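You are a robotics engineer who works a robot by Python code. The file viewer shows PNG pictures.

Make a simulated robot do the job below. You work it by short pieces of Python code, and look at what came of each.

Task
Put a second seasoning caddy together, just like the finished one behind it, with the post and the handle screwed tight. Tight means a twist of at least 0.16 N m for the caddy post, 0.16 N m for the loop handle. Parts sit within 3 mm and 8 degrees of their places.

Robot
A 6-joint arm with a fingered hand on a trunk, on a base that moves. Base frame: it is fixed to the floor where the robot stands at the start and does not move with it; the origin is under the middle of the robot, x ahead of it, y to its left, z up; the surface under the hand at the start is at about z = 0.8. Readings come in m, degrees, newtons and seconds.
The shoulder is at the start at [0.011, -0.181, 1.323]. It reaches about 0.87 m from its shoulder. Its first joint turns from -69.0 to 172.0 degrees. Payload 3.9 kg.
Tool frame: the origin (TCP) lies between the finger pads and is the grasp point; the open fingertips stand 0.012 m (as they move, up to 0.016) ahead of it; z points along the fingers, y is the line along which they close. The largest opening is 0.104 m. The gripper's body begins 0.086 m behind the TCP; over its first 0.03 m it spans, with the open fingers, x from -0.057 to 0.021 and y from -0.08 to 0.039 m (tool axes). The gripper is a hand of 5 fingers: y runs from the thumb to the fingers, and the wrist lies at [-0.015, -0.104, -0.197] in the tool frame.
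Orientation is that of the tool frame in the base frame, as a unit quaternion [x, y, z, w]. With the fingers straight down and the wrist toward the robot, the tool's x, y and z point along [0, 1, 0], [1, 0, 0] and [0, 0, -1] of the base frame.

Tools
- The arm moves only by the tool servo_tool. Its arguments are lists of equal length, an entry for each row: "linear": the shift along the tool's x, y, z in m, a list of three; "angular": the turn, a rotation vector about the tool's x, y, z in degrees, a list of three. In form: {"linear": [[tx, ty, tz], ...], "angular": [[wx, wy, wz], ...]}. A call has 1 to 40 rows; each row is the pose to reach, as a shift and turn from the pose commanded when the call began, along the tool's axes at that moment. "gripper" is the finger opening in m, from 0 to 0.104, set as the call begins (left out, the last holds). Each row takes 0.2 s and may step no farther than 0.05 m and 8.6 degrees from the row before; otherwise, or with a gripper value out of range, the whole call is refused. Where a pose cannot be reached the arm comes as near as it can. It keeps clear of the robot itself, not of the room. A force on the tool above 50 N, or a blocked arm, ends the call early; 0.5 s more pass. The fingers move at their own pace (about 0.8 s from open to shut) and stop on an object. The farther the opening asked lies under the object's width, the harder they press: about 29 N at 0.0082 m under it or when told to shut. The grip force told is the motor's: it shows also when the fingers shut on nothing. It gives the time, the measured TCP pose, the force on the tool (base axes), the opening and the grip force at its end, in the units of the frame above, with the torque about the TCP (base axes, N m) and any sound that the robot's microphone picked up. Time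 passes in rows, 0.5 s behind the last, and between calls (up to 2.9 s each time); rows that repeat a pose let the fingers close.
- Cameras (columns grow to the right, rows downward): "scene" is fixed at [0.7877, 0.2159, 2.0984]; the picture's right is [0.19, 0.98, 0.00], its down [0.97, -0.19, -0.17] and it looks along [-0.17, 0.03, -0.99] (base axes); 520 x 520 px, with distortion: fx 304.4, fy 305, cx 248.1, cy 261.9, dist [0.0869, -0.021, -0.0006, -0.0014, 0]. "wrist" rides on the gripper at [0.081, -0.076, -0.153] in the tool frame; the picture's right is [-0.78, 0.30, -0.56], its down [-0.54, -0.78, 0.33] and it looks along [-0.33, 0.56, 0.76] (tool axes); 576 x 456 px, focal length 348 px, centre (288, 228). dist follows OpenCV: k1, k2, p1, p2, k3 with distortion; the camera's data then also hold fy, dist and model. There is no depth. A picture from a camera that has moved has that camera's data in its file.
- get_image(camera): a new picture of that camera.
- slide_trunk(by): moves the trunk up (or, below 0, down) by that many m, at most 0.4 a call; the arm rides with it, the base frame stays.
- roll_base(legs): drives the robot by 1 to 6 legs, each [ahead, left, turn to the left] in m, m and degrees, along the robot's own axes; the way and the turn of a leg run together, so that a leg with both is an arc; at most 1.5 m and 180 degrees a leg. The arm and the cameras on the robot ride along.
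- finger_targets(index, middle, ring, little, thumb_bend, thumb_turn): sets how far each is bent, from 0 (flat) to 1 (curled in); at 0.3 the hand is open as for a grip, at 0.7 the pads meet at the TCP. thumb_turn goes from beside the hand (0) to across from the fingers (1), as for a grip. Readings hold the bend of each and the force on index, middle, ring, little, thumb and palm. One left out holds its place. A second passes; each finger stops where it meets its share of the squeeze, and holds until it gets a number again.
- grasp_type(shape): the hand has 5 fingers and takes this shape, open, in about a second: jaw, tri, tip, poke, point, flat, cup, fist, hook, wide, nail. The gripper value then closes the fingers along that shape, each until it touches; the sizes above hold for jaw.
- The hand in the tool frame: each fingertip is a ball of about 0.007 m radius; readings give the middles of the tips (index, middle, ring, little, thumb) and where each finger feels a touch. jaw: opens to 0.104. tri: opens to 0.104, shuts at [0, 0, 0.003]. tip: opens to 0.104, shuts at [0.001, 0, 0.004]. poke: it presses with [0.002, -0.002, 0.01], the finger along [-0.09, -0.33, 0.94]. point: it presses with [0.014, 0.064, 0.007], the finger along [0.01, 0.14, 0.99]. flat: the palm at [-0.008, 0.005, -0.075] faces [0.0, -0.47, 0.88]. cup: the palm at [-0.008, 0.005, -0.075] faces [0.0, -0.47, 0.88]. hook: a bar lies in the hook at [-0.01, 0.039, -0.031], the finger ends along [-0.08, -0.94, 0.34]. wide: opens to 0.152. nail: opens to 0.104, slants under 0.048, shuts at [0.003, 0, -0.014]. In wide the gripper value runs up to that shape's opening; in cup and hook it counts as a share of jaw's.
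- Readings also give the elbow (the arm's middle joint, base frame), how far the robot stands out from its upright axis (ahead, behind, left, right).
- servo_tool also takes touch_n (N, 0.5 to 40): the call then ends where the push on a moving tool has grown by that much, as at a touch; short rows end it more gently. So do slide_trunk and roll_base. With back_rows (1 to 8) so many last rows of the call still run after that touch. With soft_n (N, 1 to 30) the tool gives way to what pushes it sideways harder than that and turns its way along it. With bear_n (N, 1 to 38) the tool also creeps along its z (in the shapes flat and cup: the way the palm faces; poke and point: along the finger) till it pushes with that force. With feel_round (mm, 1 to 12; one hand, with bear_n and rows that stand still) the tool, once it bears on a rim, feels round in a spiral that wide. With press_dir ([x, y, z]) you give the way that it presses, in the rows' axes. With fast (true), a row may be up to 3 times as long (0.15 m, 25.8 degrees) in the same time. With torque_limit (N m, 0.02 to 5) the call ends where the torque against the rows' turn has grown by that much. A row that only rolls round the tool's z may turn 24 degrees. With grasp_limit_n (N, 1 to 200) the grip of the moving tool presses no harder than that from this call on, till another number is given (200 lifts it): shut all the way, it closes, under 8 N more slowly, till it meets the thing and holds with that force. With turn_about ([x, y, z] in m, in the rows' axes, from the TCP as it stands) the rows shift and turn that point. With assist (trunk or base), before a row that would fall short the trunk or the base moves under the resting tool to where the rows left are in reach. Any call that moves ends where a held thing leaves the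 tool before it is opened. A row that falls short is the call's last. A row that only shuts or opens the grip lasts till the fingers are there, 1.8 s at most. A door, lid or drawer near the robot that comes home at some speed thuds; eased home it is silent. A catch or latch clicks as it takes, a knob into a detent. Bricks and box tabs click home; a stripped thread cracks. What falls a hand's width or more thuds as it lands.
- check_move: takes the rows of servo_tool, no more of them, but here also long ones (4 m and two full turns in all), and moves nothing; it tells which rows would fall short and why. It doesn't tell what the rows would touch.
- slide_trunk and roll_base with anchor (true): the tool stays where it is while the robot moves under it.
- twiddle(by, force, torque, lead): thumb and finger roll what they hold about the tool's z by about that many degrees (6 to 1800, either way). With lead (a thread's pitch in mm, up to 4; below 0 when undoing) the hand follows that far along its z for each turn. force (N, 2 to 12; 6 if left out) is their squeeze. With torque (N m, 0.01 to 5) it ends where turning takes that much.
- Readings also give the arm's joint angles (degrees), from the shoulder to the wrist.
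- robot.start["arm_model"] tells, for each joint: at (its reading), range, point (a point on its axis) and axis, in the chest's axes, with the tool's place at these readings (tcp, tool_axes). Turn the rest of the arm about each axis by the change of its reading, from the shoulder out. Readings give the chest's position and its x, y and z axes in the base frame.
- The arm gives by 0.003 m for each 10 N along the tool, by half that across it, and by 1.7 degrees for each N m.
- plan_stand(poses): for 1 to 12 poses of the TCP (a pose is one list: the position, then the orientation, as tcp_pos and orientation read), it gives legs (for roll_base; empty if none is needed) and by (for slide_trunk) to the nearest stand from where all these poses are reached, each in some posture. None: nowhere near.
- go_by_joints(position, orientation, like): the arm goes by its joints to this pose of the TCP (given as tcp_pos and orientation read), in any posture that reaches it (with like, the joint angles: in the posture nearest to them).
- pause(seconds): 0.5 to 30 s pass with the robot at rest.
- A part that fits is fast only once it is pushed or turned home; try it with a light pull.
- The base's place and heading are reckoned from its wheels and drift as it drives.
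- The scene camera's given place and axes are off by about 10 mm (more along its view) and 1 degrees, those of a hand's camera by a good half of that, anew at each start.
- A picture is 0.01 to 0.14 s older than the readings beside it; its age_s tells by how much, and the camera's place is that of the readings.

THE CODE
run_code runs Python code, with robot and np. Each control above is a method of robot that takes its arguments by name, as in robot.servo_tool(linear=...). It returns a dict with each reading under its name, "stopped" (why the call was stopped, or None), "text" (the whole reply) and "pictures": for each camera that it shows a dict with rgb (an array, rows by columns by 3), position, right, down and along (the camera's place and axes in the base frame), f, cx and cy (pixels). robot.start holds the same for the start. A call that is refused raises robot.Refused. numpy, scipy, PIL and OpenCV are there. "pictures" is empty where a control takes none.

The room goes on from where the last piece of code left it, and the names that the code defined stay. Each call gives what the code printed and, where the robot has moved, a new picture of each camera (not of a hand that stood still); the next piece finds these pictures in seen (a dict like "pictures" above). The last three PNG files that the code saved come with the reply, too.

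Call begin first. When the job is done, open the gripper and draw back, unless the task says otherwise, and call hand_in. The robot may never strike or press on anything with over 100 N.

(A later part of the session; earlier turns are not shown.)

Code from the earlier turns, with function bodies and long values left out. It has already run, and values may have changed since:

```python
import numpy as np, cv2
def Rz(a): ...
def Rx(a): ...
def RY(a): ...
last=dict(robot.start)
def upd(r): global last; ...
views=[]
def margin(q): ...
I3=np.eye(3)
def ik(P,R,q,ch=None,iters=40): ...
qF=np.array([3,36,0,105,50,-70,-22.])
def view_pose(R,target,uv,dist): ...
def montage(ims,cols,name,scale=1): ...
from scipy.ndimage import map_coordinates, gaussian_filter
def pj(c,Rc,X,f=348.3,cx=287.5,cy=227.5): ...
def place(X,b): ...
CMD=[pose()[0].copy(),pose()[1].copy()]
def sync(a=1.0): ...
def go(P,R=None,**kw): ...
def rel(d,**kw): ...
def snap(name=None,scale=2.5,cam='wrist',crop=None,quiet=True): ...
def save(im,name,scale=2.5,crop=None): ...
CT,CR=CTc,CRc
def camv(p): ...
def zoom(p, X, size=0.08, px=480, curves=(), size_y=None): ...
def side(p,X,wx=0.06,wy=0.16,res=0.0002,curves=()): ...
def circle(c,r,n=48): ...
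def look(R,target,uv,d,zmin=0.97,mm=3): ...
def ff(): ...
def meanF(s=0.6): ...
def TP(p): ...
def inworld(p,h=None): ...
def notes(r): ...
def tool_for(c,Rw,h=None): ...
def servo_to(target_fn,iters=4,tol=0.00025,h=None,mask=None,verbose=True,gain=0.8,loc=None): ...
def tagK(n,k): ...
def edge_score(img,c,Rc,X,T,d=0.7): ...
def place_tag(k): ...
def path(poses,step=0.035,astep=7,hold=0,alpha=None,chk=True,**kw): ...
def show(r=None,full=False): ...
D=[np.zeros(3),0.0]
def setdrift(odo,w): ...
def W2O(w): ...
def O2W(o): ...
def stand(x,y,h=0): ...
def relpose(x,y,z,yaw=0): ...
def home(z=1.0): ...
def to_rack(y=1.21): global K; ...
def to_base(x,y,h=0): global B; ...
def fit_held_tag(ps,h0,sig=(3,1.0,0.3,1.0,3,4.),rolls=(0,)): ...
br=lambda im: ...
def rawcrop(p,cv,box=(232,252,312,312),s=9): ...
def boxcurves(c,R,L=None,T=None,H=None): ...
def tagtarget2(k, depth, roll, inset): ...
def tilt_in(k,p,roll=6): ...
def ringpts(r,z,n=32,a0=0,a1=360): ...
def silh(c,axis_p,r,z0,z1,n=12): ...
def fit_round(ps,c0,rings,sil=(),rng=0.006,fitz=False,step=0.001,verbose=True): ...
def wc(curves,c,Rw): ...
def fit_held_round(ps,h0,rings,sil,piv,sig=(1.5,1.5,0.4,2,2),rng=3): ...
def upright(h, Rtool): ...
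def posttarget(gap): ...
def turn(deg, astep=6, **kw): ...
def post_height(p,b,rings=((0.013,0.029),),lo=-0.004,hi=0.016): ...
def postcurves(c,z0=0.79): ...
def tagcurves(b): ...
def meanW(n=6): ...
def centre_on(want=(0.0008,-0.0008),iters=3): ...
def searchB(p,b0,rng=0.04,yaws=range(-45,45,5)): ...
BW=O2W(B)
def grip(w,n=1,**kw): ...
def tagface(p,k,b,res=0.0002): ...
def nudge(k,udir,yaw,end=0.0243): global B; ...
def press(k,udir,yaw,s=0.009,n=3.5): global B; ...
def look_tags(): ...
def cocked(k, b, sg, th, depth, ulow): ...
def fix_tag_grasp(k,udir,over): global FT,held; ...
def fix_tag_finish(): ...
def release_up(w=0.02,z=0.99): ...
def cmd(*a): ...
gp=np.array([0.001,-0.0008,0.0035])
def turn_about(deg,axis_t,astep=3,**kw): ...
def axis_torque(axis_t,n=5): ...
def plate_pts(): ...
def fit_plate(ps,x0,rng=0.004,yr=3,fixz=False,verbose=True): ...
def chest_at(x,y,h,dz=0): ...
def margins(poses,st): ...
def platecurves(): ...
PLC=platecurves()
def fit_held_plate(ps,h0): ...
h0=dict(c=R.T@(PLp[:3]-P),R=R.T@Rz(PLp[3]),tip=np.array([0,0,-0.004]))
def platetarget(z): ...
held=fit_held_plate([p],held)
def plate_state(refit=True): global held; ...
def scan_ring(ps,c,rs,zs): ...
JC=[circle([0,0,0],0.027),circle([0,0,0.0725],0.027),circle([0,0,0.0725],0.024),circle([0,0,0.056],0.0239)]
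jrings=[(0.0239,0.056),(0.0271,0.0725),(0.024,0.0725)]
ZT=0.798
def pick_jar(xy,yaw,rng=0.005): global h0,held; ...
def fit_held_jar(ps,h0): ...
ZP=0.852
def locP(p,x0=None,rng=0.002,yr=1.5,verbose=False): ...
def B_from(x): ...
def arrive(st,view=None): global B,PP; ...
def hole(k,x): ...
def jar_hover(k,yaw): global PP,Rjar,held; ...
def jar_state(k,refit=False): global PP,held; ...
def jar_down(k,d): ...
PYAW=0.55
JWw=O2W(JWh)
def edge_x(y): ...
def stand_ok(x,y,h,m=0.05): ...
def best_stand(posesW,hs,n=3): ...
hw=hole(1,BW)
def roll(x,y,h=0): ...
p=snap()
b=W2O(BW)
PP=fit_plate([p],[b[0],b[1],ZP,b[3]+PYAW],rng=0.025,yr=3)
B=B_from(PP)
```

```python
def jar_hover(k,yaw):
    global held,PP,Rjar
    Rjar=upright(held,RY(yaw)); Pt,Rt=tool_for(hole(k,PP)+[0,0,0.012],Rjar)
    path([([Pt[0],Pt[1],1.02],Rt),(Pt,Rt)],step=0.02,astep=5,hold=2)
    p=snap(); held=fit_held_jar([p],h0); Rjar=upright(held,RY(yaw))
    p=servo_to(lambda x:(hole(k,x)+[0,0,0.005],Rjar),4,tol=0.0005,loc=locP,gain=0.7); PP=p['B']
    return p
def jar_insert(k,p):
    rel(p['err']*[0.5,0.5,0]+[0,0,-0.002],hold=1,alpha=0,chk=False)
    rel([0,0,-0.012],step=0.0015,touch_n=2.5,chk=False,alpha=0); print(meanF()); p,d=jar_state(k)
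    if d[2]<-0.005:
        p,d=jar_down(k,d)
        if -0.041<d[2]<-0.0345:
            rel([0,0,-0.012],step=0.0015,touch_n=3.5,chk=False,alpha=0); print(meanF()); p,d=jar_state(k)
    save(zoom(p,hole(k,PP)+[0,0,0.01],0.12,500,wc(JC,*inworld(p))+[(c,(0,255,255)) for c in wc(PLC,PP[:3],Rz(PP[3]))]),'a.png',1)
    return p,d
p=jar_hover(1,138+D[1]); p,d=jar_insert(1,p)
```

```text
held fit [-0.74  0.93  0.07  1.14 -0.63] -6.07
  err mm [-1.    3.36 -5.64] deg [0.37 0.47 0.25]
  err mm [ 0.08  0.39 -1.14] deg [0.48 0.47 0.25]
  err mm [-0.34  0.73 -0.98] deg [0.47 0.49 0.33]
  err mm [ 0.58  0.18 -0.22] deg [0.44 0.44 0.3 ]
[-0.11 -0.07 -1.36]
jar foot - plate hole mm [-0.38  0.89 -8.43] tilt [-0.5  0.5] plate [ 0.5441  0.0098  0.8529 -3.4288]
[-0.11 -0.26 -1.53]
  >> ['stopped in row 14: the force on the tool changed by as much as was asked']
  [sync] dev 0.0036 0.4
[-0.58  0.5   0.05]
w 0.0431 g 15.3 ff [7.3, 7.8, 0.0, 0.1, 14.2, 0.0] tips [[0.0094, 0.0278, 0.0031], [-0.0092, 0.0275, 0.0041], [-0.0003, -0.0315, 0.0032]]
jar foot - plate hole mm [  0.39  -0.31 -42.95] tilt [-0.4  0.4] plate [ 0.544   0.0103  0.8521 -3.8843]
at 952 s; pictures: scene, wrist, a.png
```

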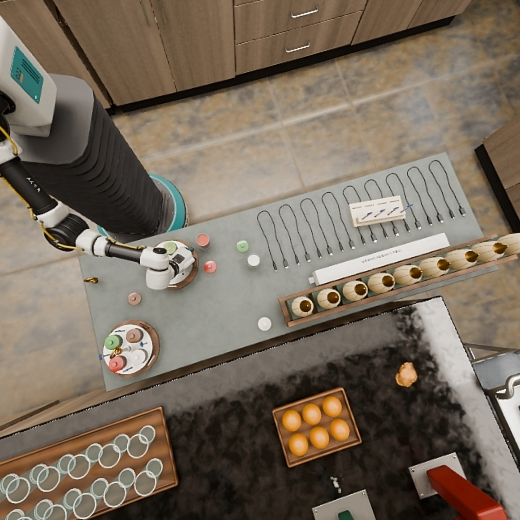

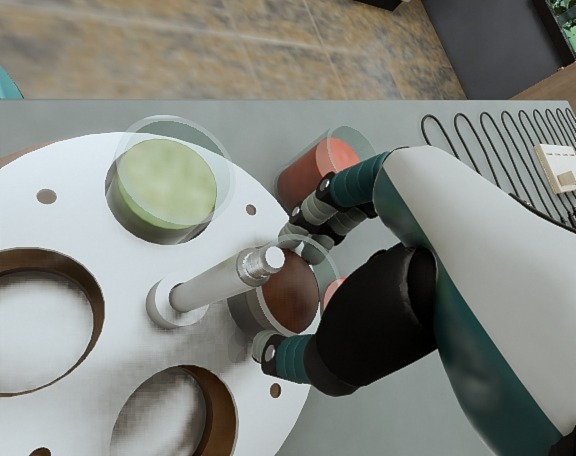

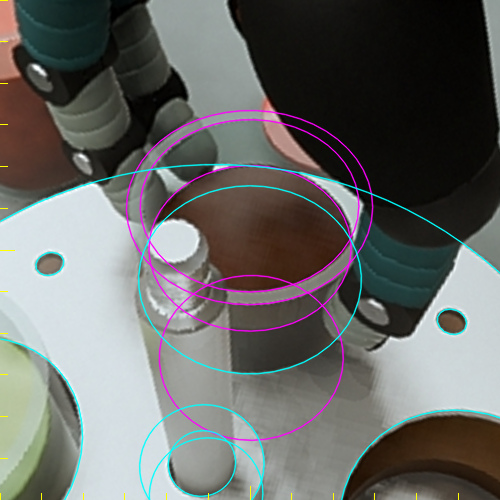

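```python
def visible_past_plate(c,X,x):
    # True where the line from the camera to X misses the plate (outside it, or through a big hole)
    t=(x[2]-0.002-X[:,2])/(c[2]-X[:,2]); Y=(X+(c-X)*t[:,None]-x[:3])@Rz(x[3]); r=np.linalg.norm(Y[:,:2],axis=1)
    inh=np.array([np.linalg.norm(Y[:,:2]-(Rz(90*k)@[0.056,0,0])[:2],axis=1)<0.025 for k in range(4)])
    return r>0.093,inh
def base_yaw(ps,xs,empty=(),verbose=True):
    Xs=[];Ts=[]
    for k in range(4):
        Rk=Rz(90*k)
        for s in (-1,1):
            z=np.linspace(0.002,0.0165,7)
            for r in (-1,1): Xs.append(np.stack([np.full(7,0.096+r*0.0018),np.full(7,s*0.0197),z],1)@Rk.T);Ts.append(np.tile([0,0,1.],(7,1)))
            Xs.append(np.stack([np.linspace(0.095,0.097,4),np.full(4,s*0.0197),np.full(4,0.0168)],1)@Rk.T);Ts.append(np.tile(Rk@[1.,0,0],(4,1)))
        X,T=ringpts(0.0278,0,40); Xs.append(X+Rk@[0.056,0,0]);Ts.append(T)
        X,T=ringpts(0.0035,0,12); Xs.append(X+Rz(45+90*k)@[0.071,0,0]);Ts.append(T)
    X=np.vstack(Xs);T=np.vstack(Ts); sc=0; g=np.arange(-2.5,2.51,0.1)
    for p,x in zip(ps,xs):
        c,Rc=camv(p); im=gaussian_filter(p['rgb'].astype(float),(0.5,0.5,0)); b=np.array([x[0],x[1],x[2]-0.0327,x[3]])
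        out,inh=visible_past_plate(c,place(X,b),x); ok=out|(inh[list(empty)].any(0) if len(empty) else False)
        uv=pj(c,Rc,place(X,b)); ok&=(uv[:,0]>4)&(uv[:,0]<275)&(uv[:,1]>4)&(uv[:,1]<450)|((uv[:,1]<150)&(uv[:,1]>4)&(uv[:,0]>4)&(uv[:,0]<570))
        sc=sc+np.array([edge_score(im,c,Rc,place(X[ok],b-[0,0,0,a]),T[ok]@Rz(b[3]-a).T).sum() for a in g])
    a=g[np.argmax(sc)]
    if verbose: print('plate minus base yaw %.1f'%a,'contrast %.2f'%(sc.max()/np.median(sc)))
    return a
release_up(0.064,1.0); p=snap(); x=locP(p); PYAW=base_yaw([p],[x],(0,3)); PP=x; B=B_from(PP); setdrift(B,BW)
go(*relpose(0.52,-0.33,1.04))
stand(0.03,0.62,0)
go(W2O([0.54,0.27,0.99]),RY(5),hold=2); p=snap()
JWh=fit_round([p],W2O(JWw),jrings,rng=0.025,step=0.0015); print(O2W(JWh))
pick_jar(JWh,5)
```

```text
after opening [0.21 0.16 0.02] [0.0, 0.1, 0.0, 0.0, 0.0, 0.0]
plate minus base yaw -0.9 contrast 1.26
base [0.0191, 0.5971, 4.2] asked [-0.009  0.603  6.004] None []
fit [0.5745 0.3533 0.798 ] shift [11.6  1.7  0. ] score 5.9
[0.5843 0.3104 0.798 ]
fit [0.5737 0.3533 0.798 ] shift [-0.7 -0.   0. ] score 5.9
fit [0.5736 0.3533 0.798 ] shift [-0.1 -0.   0. ] score 4.7
jar in tool [0.0005 0.0013 0.0643]
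w 0.0441 g 14.7 ff [7.4, 6.6, 0.0, 0.0, 13.9, 0.0] tips [[0.0091, 0.03, 0.0041], [-0.0086, 0.0292, 0.0041], [0.0, -0.0306, 0.003]]
[ 0.53 -0.81 -0.1 ] 15.3
[ 0.09  0.08 -1.82]
held fit [-0.89  0.66 -0.3  -0.61 -0.79] -4.53
w 0.044 g 15.1 ff [7.3, 6.6, 0.0, 0.2, 14.0, 0.0] tips [[0.0091, 0.03, 0.0041], [-0.0086, 0.0292, 0.0041], [0.0, -0.0306, 0.003]]
at 983 s; pictures: scene, wrist, a.png
```

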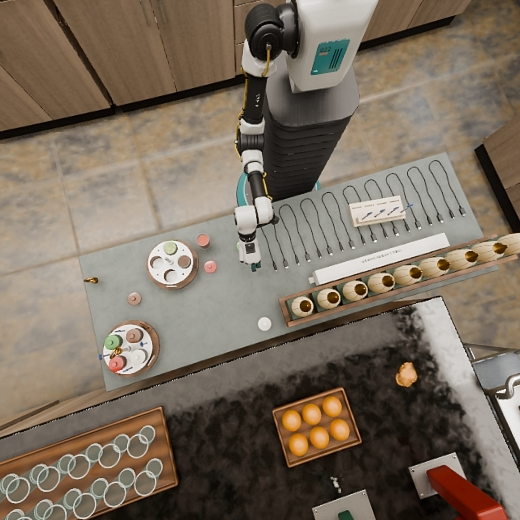

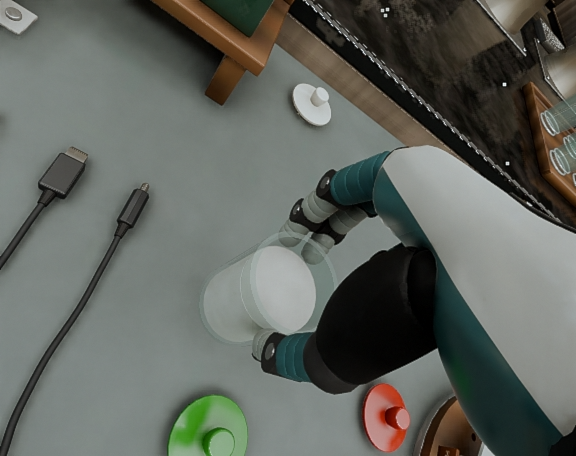

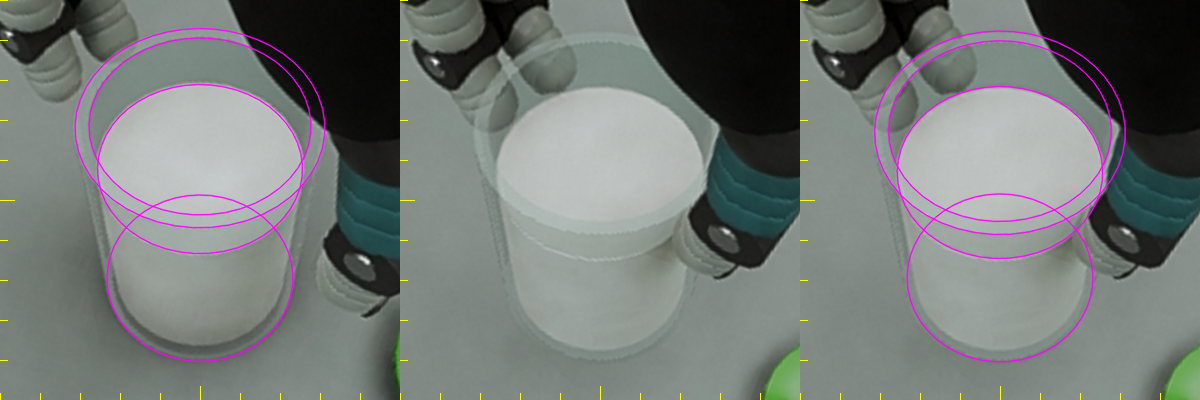

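```python
go([CMD[0][0],CMD[0][1],0.97],step=0.02); go(*relpose(0.52,-0.33,1.04),step=0.02)
hw=hole(0,BW); bs=best_stand([([hw[0],hw[1],z],RY(65)) for z in (1.02,0.87)],(0,15,30)); print(bs)
stand(*bs[0][1:4])
go(W2O([hw[0]-0.03,hw[1]-0.05,1.025]),RY(40+D[1]),step=0.025,astep=5,hold=2); p1=snap(); b=W2O(BW)
x1=fit_plate([p1],[b[0],b[1],ZP,b[3]+PYAW],rng=0.025,yr=3); PP=x1; B=B_from(PP); setdrift(B,BW)
go(W2O([hw[0],hw[1],1.02]),RY(65+D[1]),step=0.025,astep=5,hold=2); p2=snap(); x2=locP(p2)
base_yaw([p1],[x1],(0,3)); base_yaw([p2],[x2],(0,3)); PYAW=base_yaw([p1,p2],[x1,x2],(0,3))
p=jar_hover(0,65+D[1]); p,d=jar_insert(0,p)
```

```text
[(np.float64(31.3), np.float64(0.007), np.float64(0.006), 30, 0.47, -0.32), (np.float64(31.0), np.float64(-0.072), np.float64(0.041), 30, 0.52, -0.39), (np.float64(28.1), np.float64(0.019), np.float64(0.219), 15, 0.47, -0.39)]
base [0.0347, -0.0086, 36.7] asked [ 0.032 -0.01  36.004] None []
plate [ 0.5539  0.0126  0.8518 -3.6738] score 8.8
plate minus base yaw -0.5 contrast 1.21
plate minus base yaw -0.7 contrast 1.23
plate minus base yaw -0.6 contrast 1.23
held fit [-1.04  0.56  0.24 -0.97 -0.44] -5.22
  err mm [-0.2   1.52 -8.93] deg [ 0.37  0.03 -0.09]
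  err mm [ 0.02  0.86 -2.23] deg [ 0.36  0.08 -0.05]
  err mm [-0.17  0.1  -0.53] deg [ 0.37  0.03 -0.04]
[ 0.16  0.4  -2.03]
jar foot - plate hole mm [ 0.36 -0.53 -9.6 ] tilt [-0.1  0.4] plate [ 0.5542  0.0136  0.8518 -3.9633]
[-0.05 -0.14 -1.77]
  >> ['stopped in row 14: the force on the tool changed by as much as was asked']
  [sync] dev 0.0036 0.2
[ 0.04 -0.27 -0.18]
w 0.0445 g 14.6 ff [7.8, 8.1, 0.0, 0.1, 15.4, 0.0] tips [[0.0084, 0.0287, 0.0039], [-0.0086, 0.0274, 0.003], [0.0003, -0.0306, 0.0027]]
jar foot - plate hole mm [  0.33   0.86 -43.41] tilt [-0.1  0.4] plate [ 0.5532  0.0139  0.8522 -3.8263]
at 1009 s; pictures: scene, wrist, a.png
```

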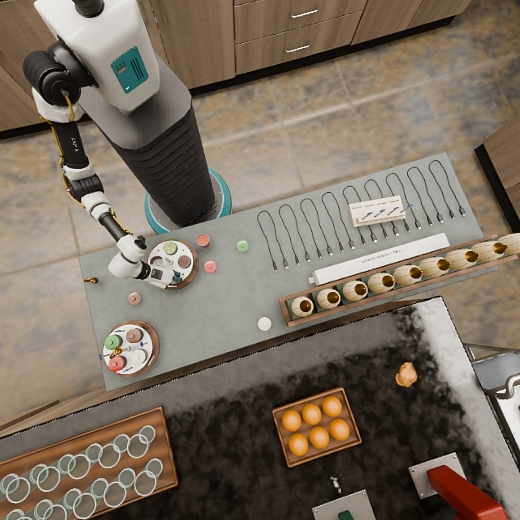

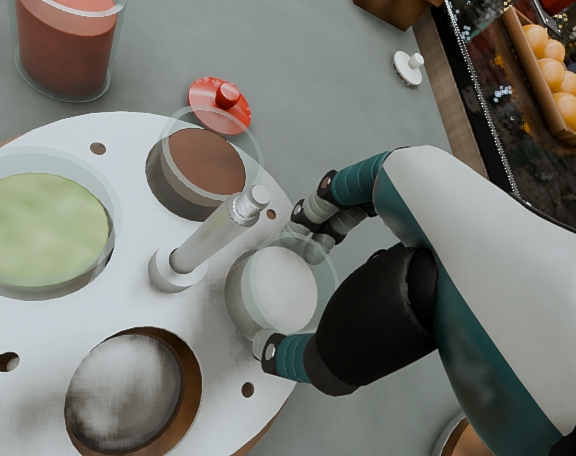

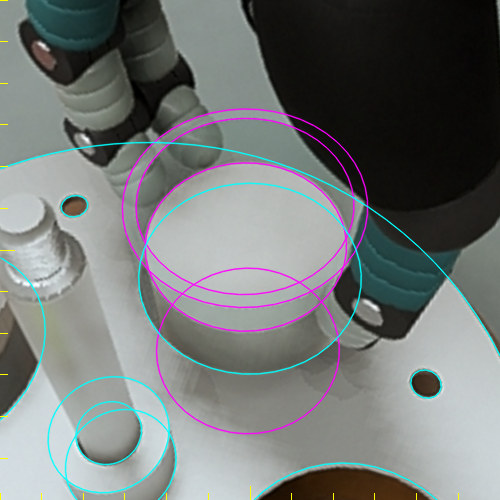

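```python
B=B_from(PP); setdrift(B,BW); release_up(0.064,1.0); go(*relpose(0.52,-0.33,1.04))
stand(-0.04,0.43,0)
go(W2O([0.45,0.06,1.0]),RY(5),hold=2); p=snap()
JR_=fit_round([p],W2O([0.450,0.117,ZT]),jrings,rng=0.02,step=0.0015); print(O2W(JR_))
pick_jar(JR_,5)
```

```text
after opening [-0.58 -0.37  0.16] [0.0, 0.1, 0.0, 0.0, 0.0, 0.0]
base [-0.0546, 0.4233, 6.2] asked [-0.049  0.412  5.824] None []
fit [0.4708 0.1516 0.798 ] shift [0.2 0.7 0. ] score 6.5
[0.4503 0.1177 0.798 ]
fit [0.4691 0.1523 0.798 ] shift [-1.7  0.7  0. ] score 7.1
fit [0.4707 0.1521 0.798 ] shift [ 1.6 -0.1  0. ] score 6.0
jar in tool [0.0012 0.0027 0.0626]
w 0.0453 g 14.9 ff [7.6, 7.4, 0.0, 0.0, 14.5, 0.0] tips [[0.0088, 0.0301, 0.0046], [-0.0078, 0.0288, 0.0033], [0.0, -0.0319, 0.0028]]
[ 0.52 -0.98  0.08] 15.1
[ 0.2   0.09 -1.66]
held fit [-2.07  0.19 -0.07 -0.38 -0.6 ] -4.9
w 0.045 g 15.3 ff [7.0, 6.9, 0.1, 0.0, 14.2, 0.1] tips [[0.0088, 0.0301, 0.0046], [-0.0078, 0.0288, 0.0033], [0.0, -0.0319, 0.0028]]
at 1035 s; pictures: scene, wrist, a.png
```

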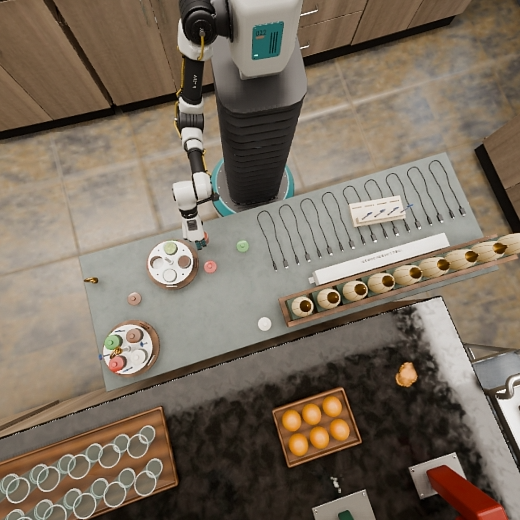

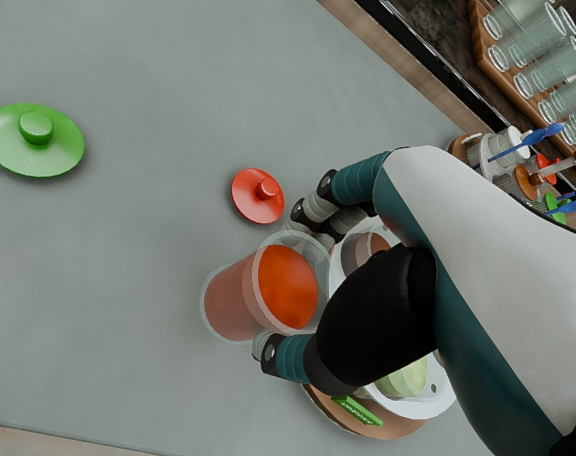

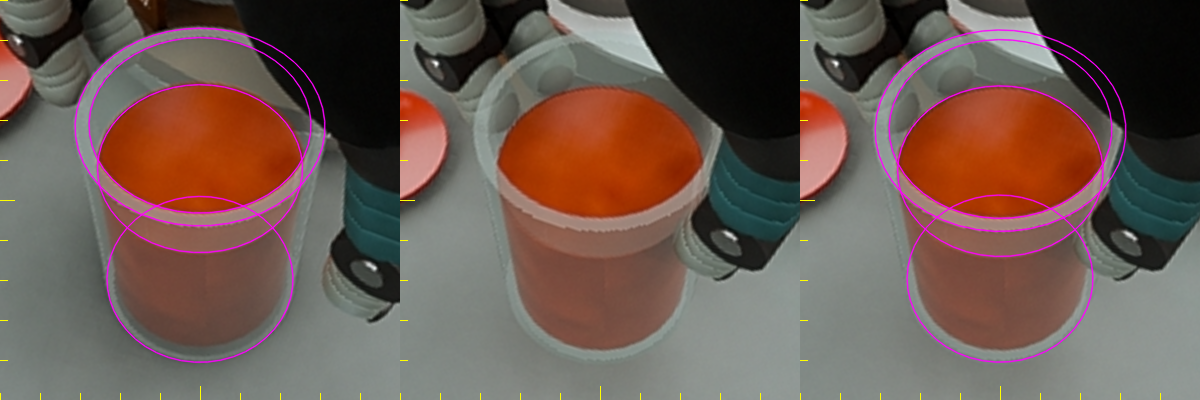

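```python
go([CMD[0][0],CMD[0][1],1.0],step=0.02); go([CMD[0][0]+0.01,CMD[0][1],1.04],step=0.02)
hw=hole(3,BW); bs=best_stand([([hw[0],hw[1],z],RY(-9)) for z in (1.02,0.87)],(0,)); print(bs)
stand(*bs[0][1:4])
go(W2O([hw[0],hw[1],1.025]),RY(-9+D[1]),step=0.025,astep=5,hold=2); p1=snap(); b=W2O(BW)
x1=fit_plate([p1],[b[0],b[1],ZP,b[3]+PYAW],rng=0.015,yr=3); PP=x1; PYAW=base_yaw([p1],[x1],(3,)); B=B_from(PP); setdrift(B,BW)
p=jar_hover(3,-9+D[1]); p,d=jar_insert(3,p)
```

```text
[(np.float64(36.3), np.float64(-0.01), np.float64(0.377), 0, 0.52, -0.46), (np.float64(32.0), np.float64(-0.06), np.float64(0.377), 0, 0.57, -0.46), (np.float64(31.0), np.float64(0.04), np.float64(0.307), 0, 0.47, -0.39)]
base [-0.0143, 0.3575, 5.7] asked [-0.013  0.363  5.824] None []
plate [ 0.5517  0.0176  0.8516 -3.6185] score 9.0
plate minus base yaw -0.5 contrast 1.43
held fit [-2.23  1.05 -0.22 -0.44  1.59] -6.26
  err mm [ 2.52 -1.26 -8.81] deg [ 0.03 -2.06  0.01]
  err mm [ 1.09 -0.29 -0.06] deg [-0.32 -0.17 -0.02]
  err mm [-0.25  0.43  0.52] deg [-0.39 -0.14 -0.07]
[-0.29 -0.22 -1.4 ]
jar foot - plate hole mm [ 0.15  0.11 -9.74] tilt [ 0.1 -0.3] plate [ 0.5521  0.0178  0.8525 -3.6403]
[-0.15 -0.07 -1.87]
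  >> ['stopped in row 14: the force on the tool changed by as much as was asked']
  [sync] dev 0.0057 0.2
[0.83 0.31 0.56]
w 0.0437 g 15.8 ff [7.5, 7.3, 0.0, 0.1, 13.6, 0.0] tips [[0.0088, 0.0301, 0.0046], [-0.008, 0.0282, 0.004], [0.0002, -0.0304, 0.0034]]
jar foot - plate hole mm [  0.27  -0.46 -42.73] tilt [ 0.1 -0.4] plate [ 0.5527  0.0178  0.8525 -3.6958]
at 1055 s; pictures: scene, wrist, a.png
```

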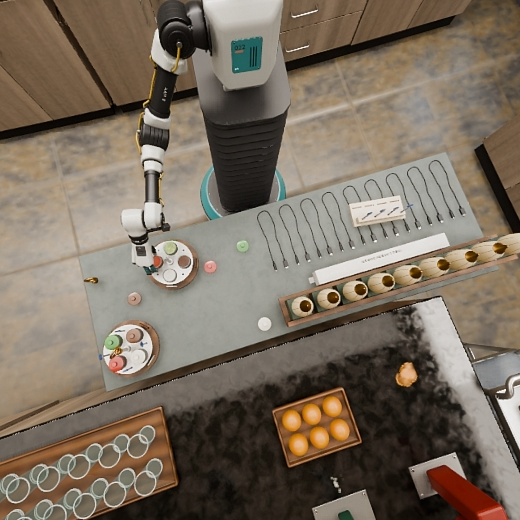

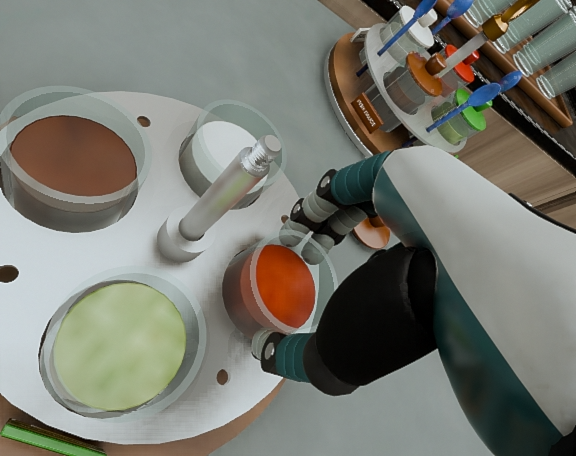

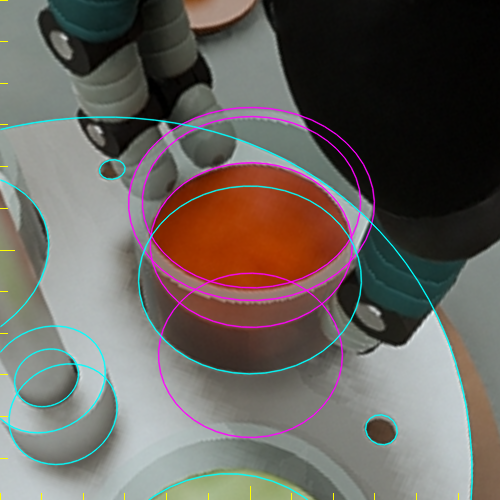

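```python
B=B_from(PP); setdrift(B,BW); release_up(0.062,1.0)
upd(robot.grasp_type(shape='tip')); grip(0.04); home(1.02)
stand(0.03,0.45,0)
L=W2O([0.558,0.125,0.807]); vl=[]
for R,uv,d,zm in [(RY(-50),(200,220),0.22,0.90),(RY(-20)@Rx(-22),(220,150),0.22,0.90),(RY(35),(170,260),0.24,0.985)]:
    P=view_pose(R,L,uv,d); print(P,O2W(P))
go(W2O([0.50,0.18,0.99]),RY(-30))
for R,uv,d,zm in [(RY(-50),(200,220),0.24,0.92),(RY(-45)@Rx(-22),(220,150),0.24,0.90)]:
    q=look(R,L,uv,d,zm)
    if q: vl.append(q)
go([CMD[0][0],CMD[0][1]+0.02,0.99]); go(W2O([0.55,0.125,0.99]),RY(20),hold=2); vl.append(snap())
L=fit_round(vl,L,[(0.027,0)],rng=0.008,fitz=True)
montage([side(q,[L[0],L[1],0.81],0.07,0.08,0.00014) for q in vl],3,'a.png')
```

```text
after opening [-0.03  0.48  0.28] [0.0, 0.0, 0.1, 0.0, 0.1, 0.0]
base [0.0192, 0.4506, 6.1] asked [0.018 0.443 5.854] None []
[0.5183 0.1607 0.8482] [0.4988 0.118  0.8482]
[0.4925 0.1336 0.8006] [0.4703 0.0937 0.8006]
[0.6004 0.1261 0.8794] [0.5769 0.0752 0.8794]
CHECK would fall short: row 1, 2, 3, 4 (row 1: the arm would meet the robot's body; short by 0.033 m and 4.0 degrees; no clear posture reaches the last pose from here; it does with the base 0.0 m ahead and 0.1 to the left; with assist the robot looks for a place from which the rows are in reach)
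skip [0.358  0.3148 0.9023]
fit [0.5756 0.1728 0.809 ] shift [-1. -1.  2.] score 7.8
at 1077 s; pictures: scene, wrist, a.png
```

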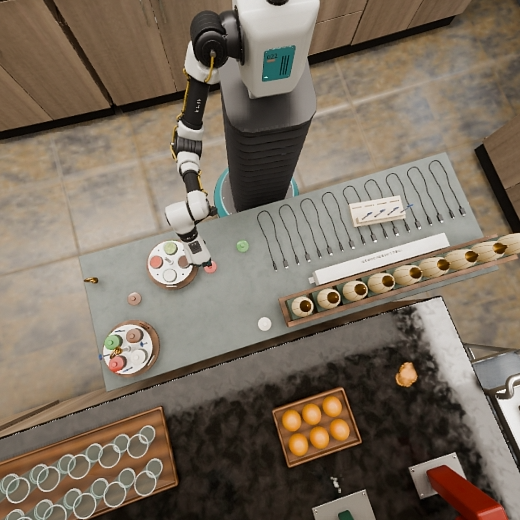

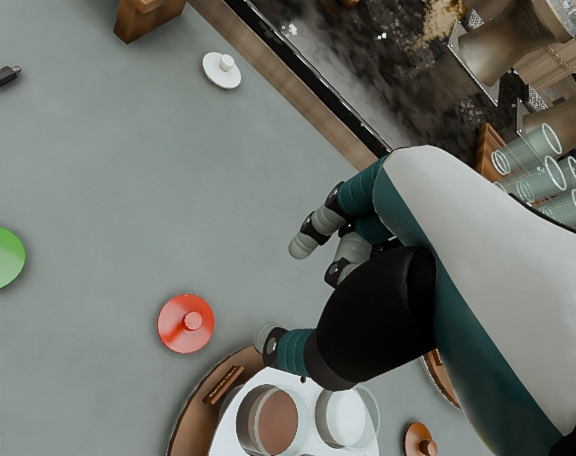

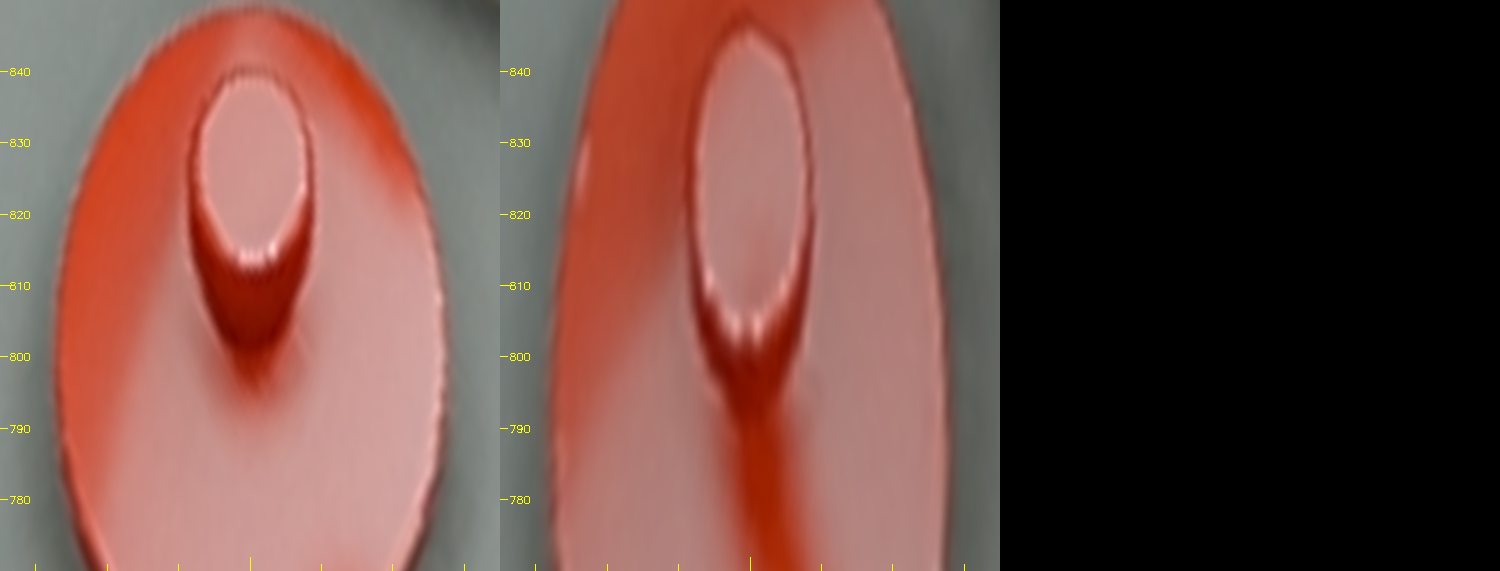

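```python
ZL=0.809
LC=[circle([0,0,0],0.027),circle([0,0,0.019],0.0078),circle([0,0,0.0175],0.0088)]
lrings=[(0.027,0,48),(0.008,0.0188,12)]
def fit_held_lid(ps,h0):
    cl=h0['R'].T@(CT-h0['c']); a=np.degrees(np.arctan2(cl[1],cl[0]))
    return fit_held_round(ps,h0,[(0.027,0,40,a-165,a+10),(0.027,0,8,a+150,a+180),(0.0082,0.0185,14)],[],0.0135,sig=(1.5,1.5,0.5,3,3),rng=4.5)
def pick_lid(xy,yaw,rng=0.005,zhi=0.97):
    global held,h0
    if last['shape']!='tip': upd(robot.grasp_type(shape='tip'))
    grip(0.034); R=RY(yaw); j=np.array([xy[0],xy[1],ZL])
    path([([j[0],j[1],zhi],R),([j[0],j[1],0.865],R)],hold=2); p=snap(); j=fit_round([p],j,lrings,rng=rng)
    tg=lambda j:j+[0,0,0.0137]-R@gp
    off=CMD[0]-TP(p)[0]; go(tg(j)+off+[0,0,0.003],touch_n=3,hold=2,alpha=0); assert not last['stopped']
    for i in range(3):
        p0=snap(); j=fit_round([p0],j,lrings,rng=0.002,verbose=False); P,Rt=TP(p0); d=tg(j)-P; print('d',(d*1e3).round(1))
        if np.linalg.norm(d[:2])<0.0007 and abs(d[2])<0.001 or i==2: break
        rel(d*0.85,touch_n=3,hold=2,alpha=0,chk=False)
    grip(0.0,n=6,grasp_limit_n=10); ff(); print(meanF(),last['grip_force'])
    assert last['grip_force']>4
    h0=dict(c=Rt.T@(j-P),R=Rt.T.copy(),tip=np.array([0,0,-0.011]))
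    rel([0,0,0.012],step=0.003,hold=1); assert last['gripper_width']>0.008
    rel([0,0,0.03],step=0.01,hold=2); p1=snap(); held=fit_held_lid([p1],h0); ff()
    montage([zoom(p0,j,0.08,400,wc(LC,j,I3)),zoom(p1,inworld(p1)[0],0.08,400,[]),zoom(p1,inworld(p1)[0],0.08,400,wc(LC,*inworld(p1)))],3,'a.png')
pick_lid(L,0)
```

```text
fit [0.5757 0.1738 0.809 ] shift [0.1 1.  0. ] score 7.1
d [-0.1  0.6 -4.9]
d [-0.8  0.2 -0.3]
d [-0.7  0.1 -0.5]
w 0.0143 g 9.6 ff [9.1, 0.0, 0.0, 0.0, 9.2, 0.0] tips [[0.0014, 0.0117, 0.0031], [-0.0084, -0.0036, -0.0577], [-0.0002, -0.0159, 0.0031]]
[0.06 0.47 0.04] 10.4
held fit [-0.06 -0.39 -0.1   1.22  1.15] -8.07
w 0.0141 g 10.1 ff [8.7, 0.1, 0.0, 0.0, 8.8, 0.1] tips [[0.0008, 0.0117, 0.0038], [-0.0073, -0.0014, -0.0594], [0.0005, -0.016, 0.0021]]
at 1088 s; pictures: scene, wrist, a.png
```

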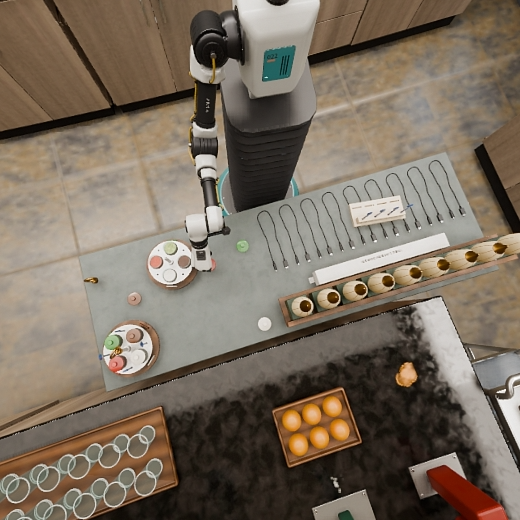

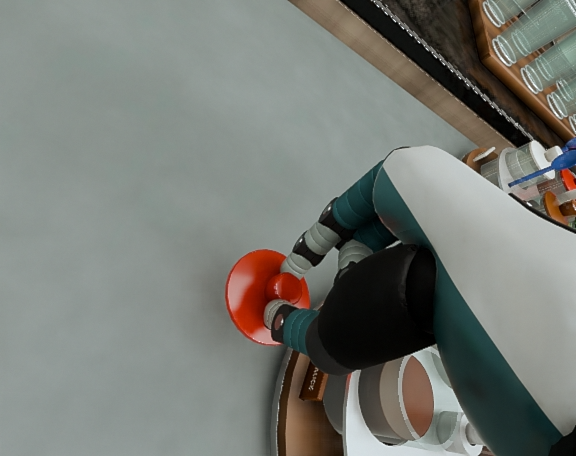

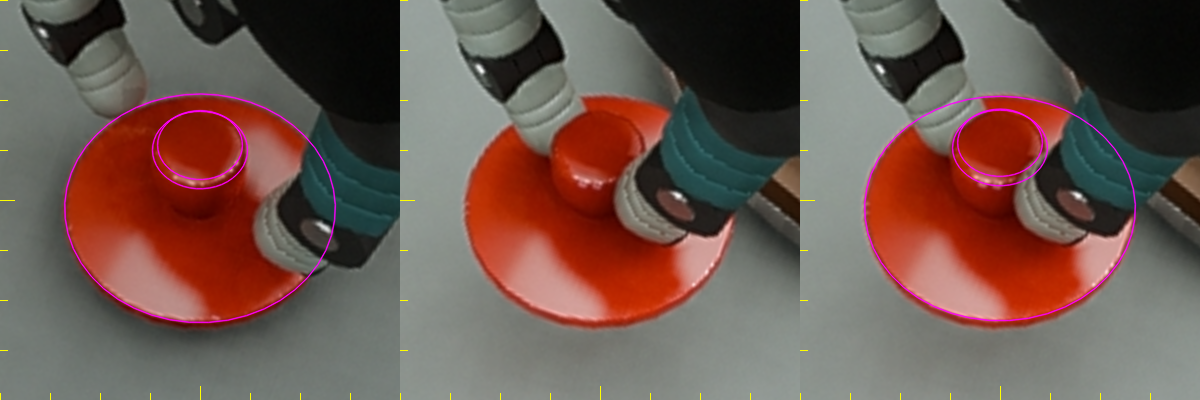

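```python
def jar_offset(k,ps,xs):
    offs=[]
    for p,x in zip(ps,xs):
        j0=hole(k,x)-[0,0,0.043]; j=fit_round([p],j0,jrings,rng=0.0015,step=0.0005,verbose=False); offs.append(Rz(-x[3])@(j-j0))
    print('jar offset mm',(np.array(offs)[:,:2]*1e3).round(1).tolist()); return np.mean(offs,0)
def lid_place(k,yaw,rng=0.012):
    global PP,B,held,Rlid,joff
    R=RY(yaw); b=W2O(BW); h=hole(k,b)
    go([CMD[0][0],CMD[0][1],max(CMD[0][2],0.99)],step=0.03)
    go(np.r_[h[:2],0.99]-R@[0.02,0.0,0],R,step=0.03,astep=6,hold=2); p1=snap(); x1=fit_plate([p1],[b[0],b[1],ZP,b[3]+PYAW],rng=rng,yr=3); PP=x1; B=B_from(PP); setdrift(B,BW)
    h=hole(k,PP); go(np.r_[h[:2],0.955]-R@[0.015,0.0,0],hold=2); p2=snap(); x2=locP(p2); joff=jar_offset(k,[p1,p2],[x1,x2])
    held=fit_held_lid([p1,p2],h0); Rlid=upright(held,R); PP=x2
    tgt=lambda gap:(lambda x:(hole(k,x)+Rz(x[3])@joff+[0,0,0.0295+0.011+gap],Rlid))
    Pt,Rt=tool_for(*tgt(0.005)(PP)); path([(Pt+[0,0,0.01],Rt),(Pt,Rt)],hold=2)
    p=servo_to(tgt(0.003),5,tol=0.0004,loc=locP,gain=0.7); PP=p['B']
    rel(p['err']*[0.5,0.5,0]+[0,0,-0.001],hold=1,alpha=0,chk=False)
    rel([0,0,-0.016],step=0.001,touch_n=2.2,chk=False,alpha=0); print(meanF())
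    return lid_state(k)
def lid_state(k):
    global PP,held
    p=snap(); PP=locP(p); held=fit_held_lid([p],held); c,Rw=inworld(p); j=hole(k,PP)+Rz(PP[3])@joff; d=c-j-[0,0,0.0295]
    print('lid rim - jar top mm',(d*1e3).round(2),'tilt',np.degrees(Rw[:2,2]).round(1))
    montage([zoom(p,c,0.09,450,cv) for cv in ([],wc(LC,c,Rw)+[(v,(0,255,255)) for v in wc(JC[1:3],j-[0,0,0.043],I3)])],2,'a.png'); return p,d
p,d=lid_place(3,-9+D[1])
```

```text
plate [ 0.5532  0.0186  0.8529 -3.5162] score 7.6
jar offset mm [[0.3, 0.2], [0.4, 0.1]]
held fit [-0.86  0.59  0.23  0.27 -0.17] -7.87
  err mm [ 1.43  0.59 -1.16] deg [ 0.14  0.18 -0.06]
  err mm [-0.2   0.37 -0.44] deg [0.1  0.05 0.01]
  err mm [-0.21  0.31 -0.61] deg [0.1  0.15 0.01]
  >> ['stopped in row 13: the force on the tool changed by as much as was asked']
  [sync] dev 0.0063 0.2
[-0.07 -0.38 -0.16]
held fit [-0.03 -0.02  0.25  0.17 -0.25] -9.04
lid rim - jar top mm [0.22 0.47 3.82] tilt [-0.4 -0. ]
at 1099 s; pictures: scene, wrist, a.png
```

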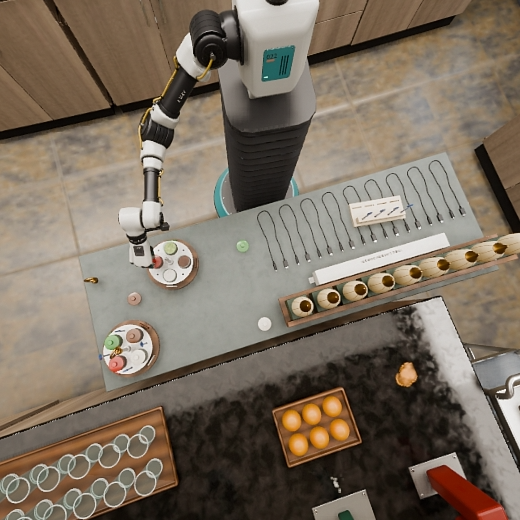

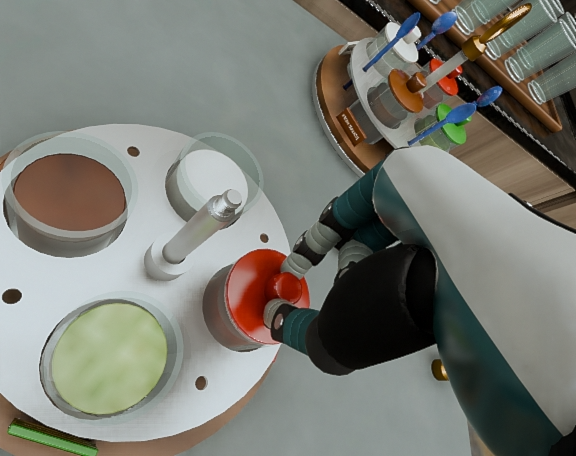

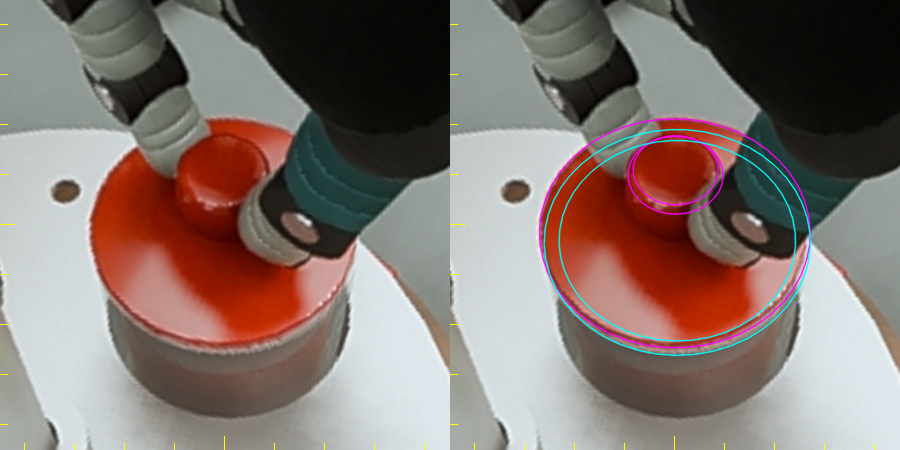

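```python
rel([0,0,-0.006],step=0.001,touch_n=3.5,chk=False,alpha=0); print(meanF()); p,d=lid_state(3)
```

```text
>> ['stopped in row 4: the force on the tool changed by as much as was asked']
  [sync] dev 0.0060 0.2
[-0.07  0.05  0.74]
held fit [ 1.23 -1.46 -0.07  1.05  1.87] -8.46
lid rim - jar top mm [ 0.55 -0.77  3.73] tilt [ 1.4 -1.2]
at 1101 s; pictures: scene, wrist, a.png
```

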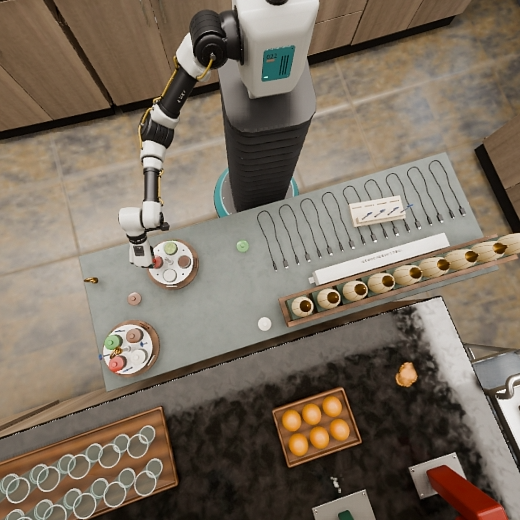

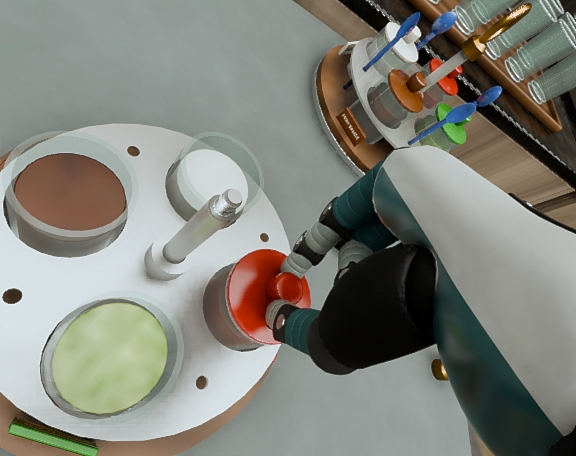

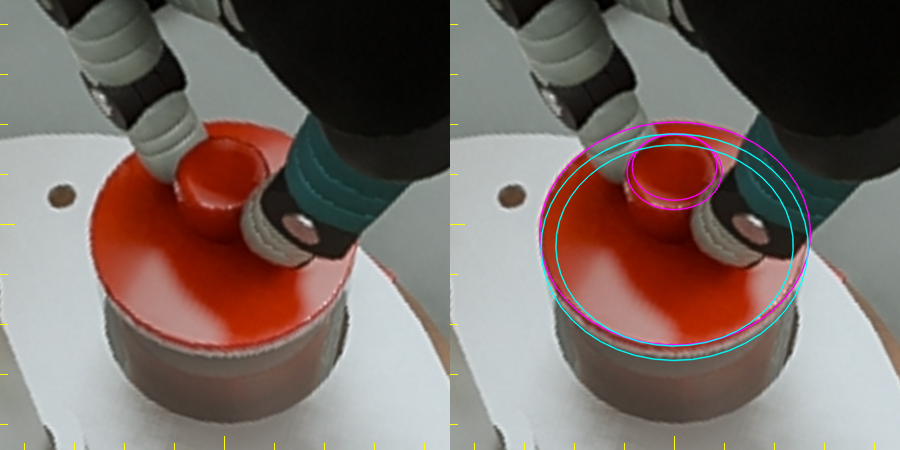

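```python
release_up(0.03,0.97)
vm=[views[i] for i in (17,18,19,20)]
MP=fit_plate(vm,[0.8215,-0.2315,0.852,50.85],rng=0.003,yr=1.5)
for k in range(4):
    l=fit_round(vm,hole(k,MP)+[0,0,0.031],lrings,rng=0.002,fitz=True,verbose=False); print('model lid',k,((l-hole(k,MP))*1e3).round(1))
vv=[]
for R in (RY(-30)@Rx(-12),RY(25)):
    q=look(R,hole(3,PP)+[0,0,0.03],(200,200),0.25,0.975)
    if q: vv.append(q)
x=fit_plate(vv,PP,rng=0.001,yr=0); l=fit_round(vv,hole(3,x)+[0,0,0.032],lrings,rng=0.002,fitz=True); print('my lid',((l-hole(3,x))*1e3).round(1))
montage([zoom(q,l-[0,0,0.01],0.09,450) for q in vv]+[zoom(views[19],hole(1,MP)+[0,0,0.022],0.09,450)],3,'a.png')
```

```text
after opening [-0.12  0.35 -0.29] [0.1, 0.0, 0.0, 0.0, 0.1, 0.0]
plate [ 0.8209 -0.2325  0.852  50.4773] score 6.1
model lid 0 [ 0.4  0.  31.9]
model lid 1 [-0.1  0.  31.8]
model lid 2 [-0.2 -0.5 31.7]
model lid 3 [ 0.4 -0.5 31.7]
CHECK would fall short: row 2, 3 (row 2: the arm can't take that pose from this posture; short by 0.004 m and 1.0 degrees; no clear posture reaches the last pose from here; it does with the base -0.071 m ahead and 0.071 to the left; it does with the tool turned by [-14.0, -4.0, -2.0] degrees about the base axes; with assist the robot looks for a place from which the rows are in reach)
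skip [ 0.4326 -0.0303  0.9762]
plate [ 0.5523  0.0183  0.8514 -3.3542] score 8.0
fit [ 0.5517 -0.0378  0.8813] shift [ 2.7 -0.2 -2.1] score 8.2
my lid [ 2.7 -0.2 29.9]
at 1110 s; pictures: scene, wrist, a.png
```

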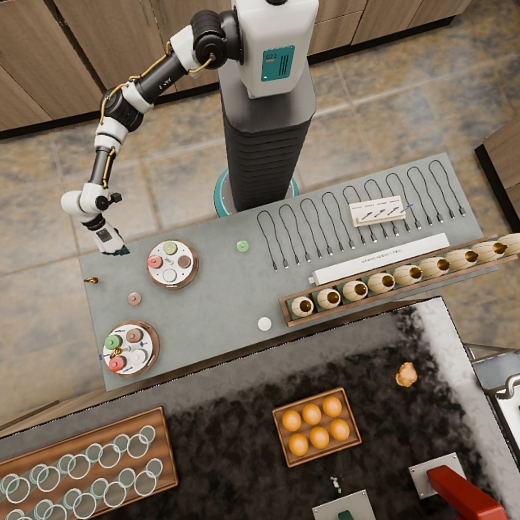

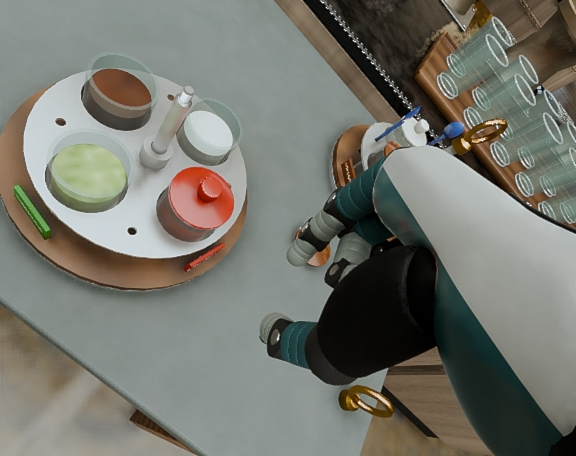

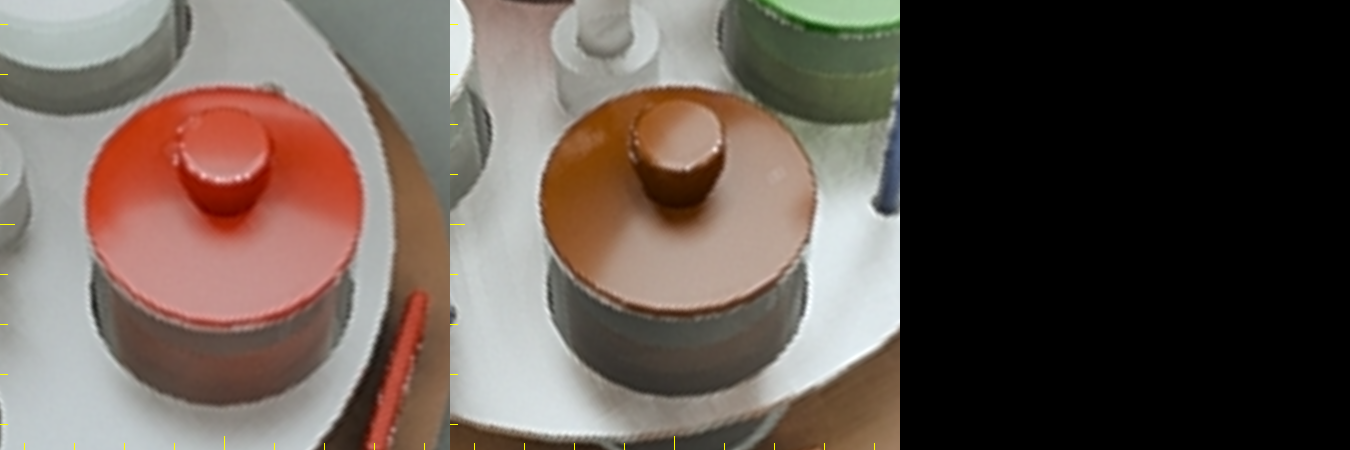

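```python
go([CMD[0][0],CMD[0][1],1.0]); home(1.02); stand(-0.03,0.60,0)
go(W2O([0.47,0.22,0.98]),RY(5),hold=2); p=snap()
L=fit_round([p],W2O([0.492,0.279,ZL]),lrings,rng=0.015,step=0.0015); print(O2W(L))
pick_lid(L,5)
```

```text
base [-0.06, 0.58, 6.0] asked [-0.058  0.585  6.034] None []
fit [0.4964 0.3177 0.809 ] shift [ 1.7 -3.1  0. ] score 6.7
[0.4934 0.2758 0.809 ]
fit [0.496  0.3187 0.809 ] shift [-0.5  1.   0. ] score 6.2
d [-0.4 -0.3 -2.5]
d [ 0.  -0.9 -0.7]
d [0.  0.1 0.6]
w 0.0108 g 9.5 ff [9.6, 0.1, 0.0, 0.0, 9.6, 0.0] tips [[0.0013, 0.0106, 0.0042], [-0.009, -0.0032, -0.059], [-0.0004, -0.016, 0.0024]]
[-0.3  -0.02  0.18] 10.4
held fit [-1.14  1.03 -0.25  1.64  3.27] -7.12
w 0.0113 g 9.9 ff [9.5, 0.0, 0.0, 0.0, 9.3, 0.1] tips [[0.001, 0.0114, 0.0051], [-0.0093, -0.0034, -0.0582], [0.0019, -0.0157, 0.0029]]
at 1129 s; pictures: scene, wrist, a.png
```

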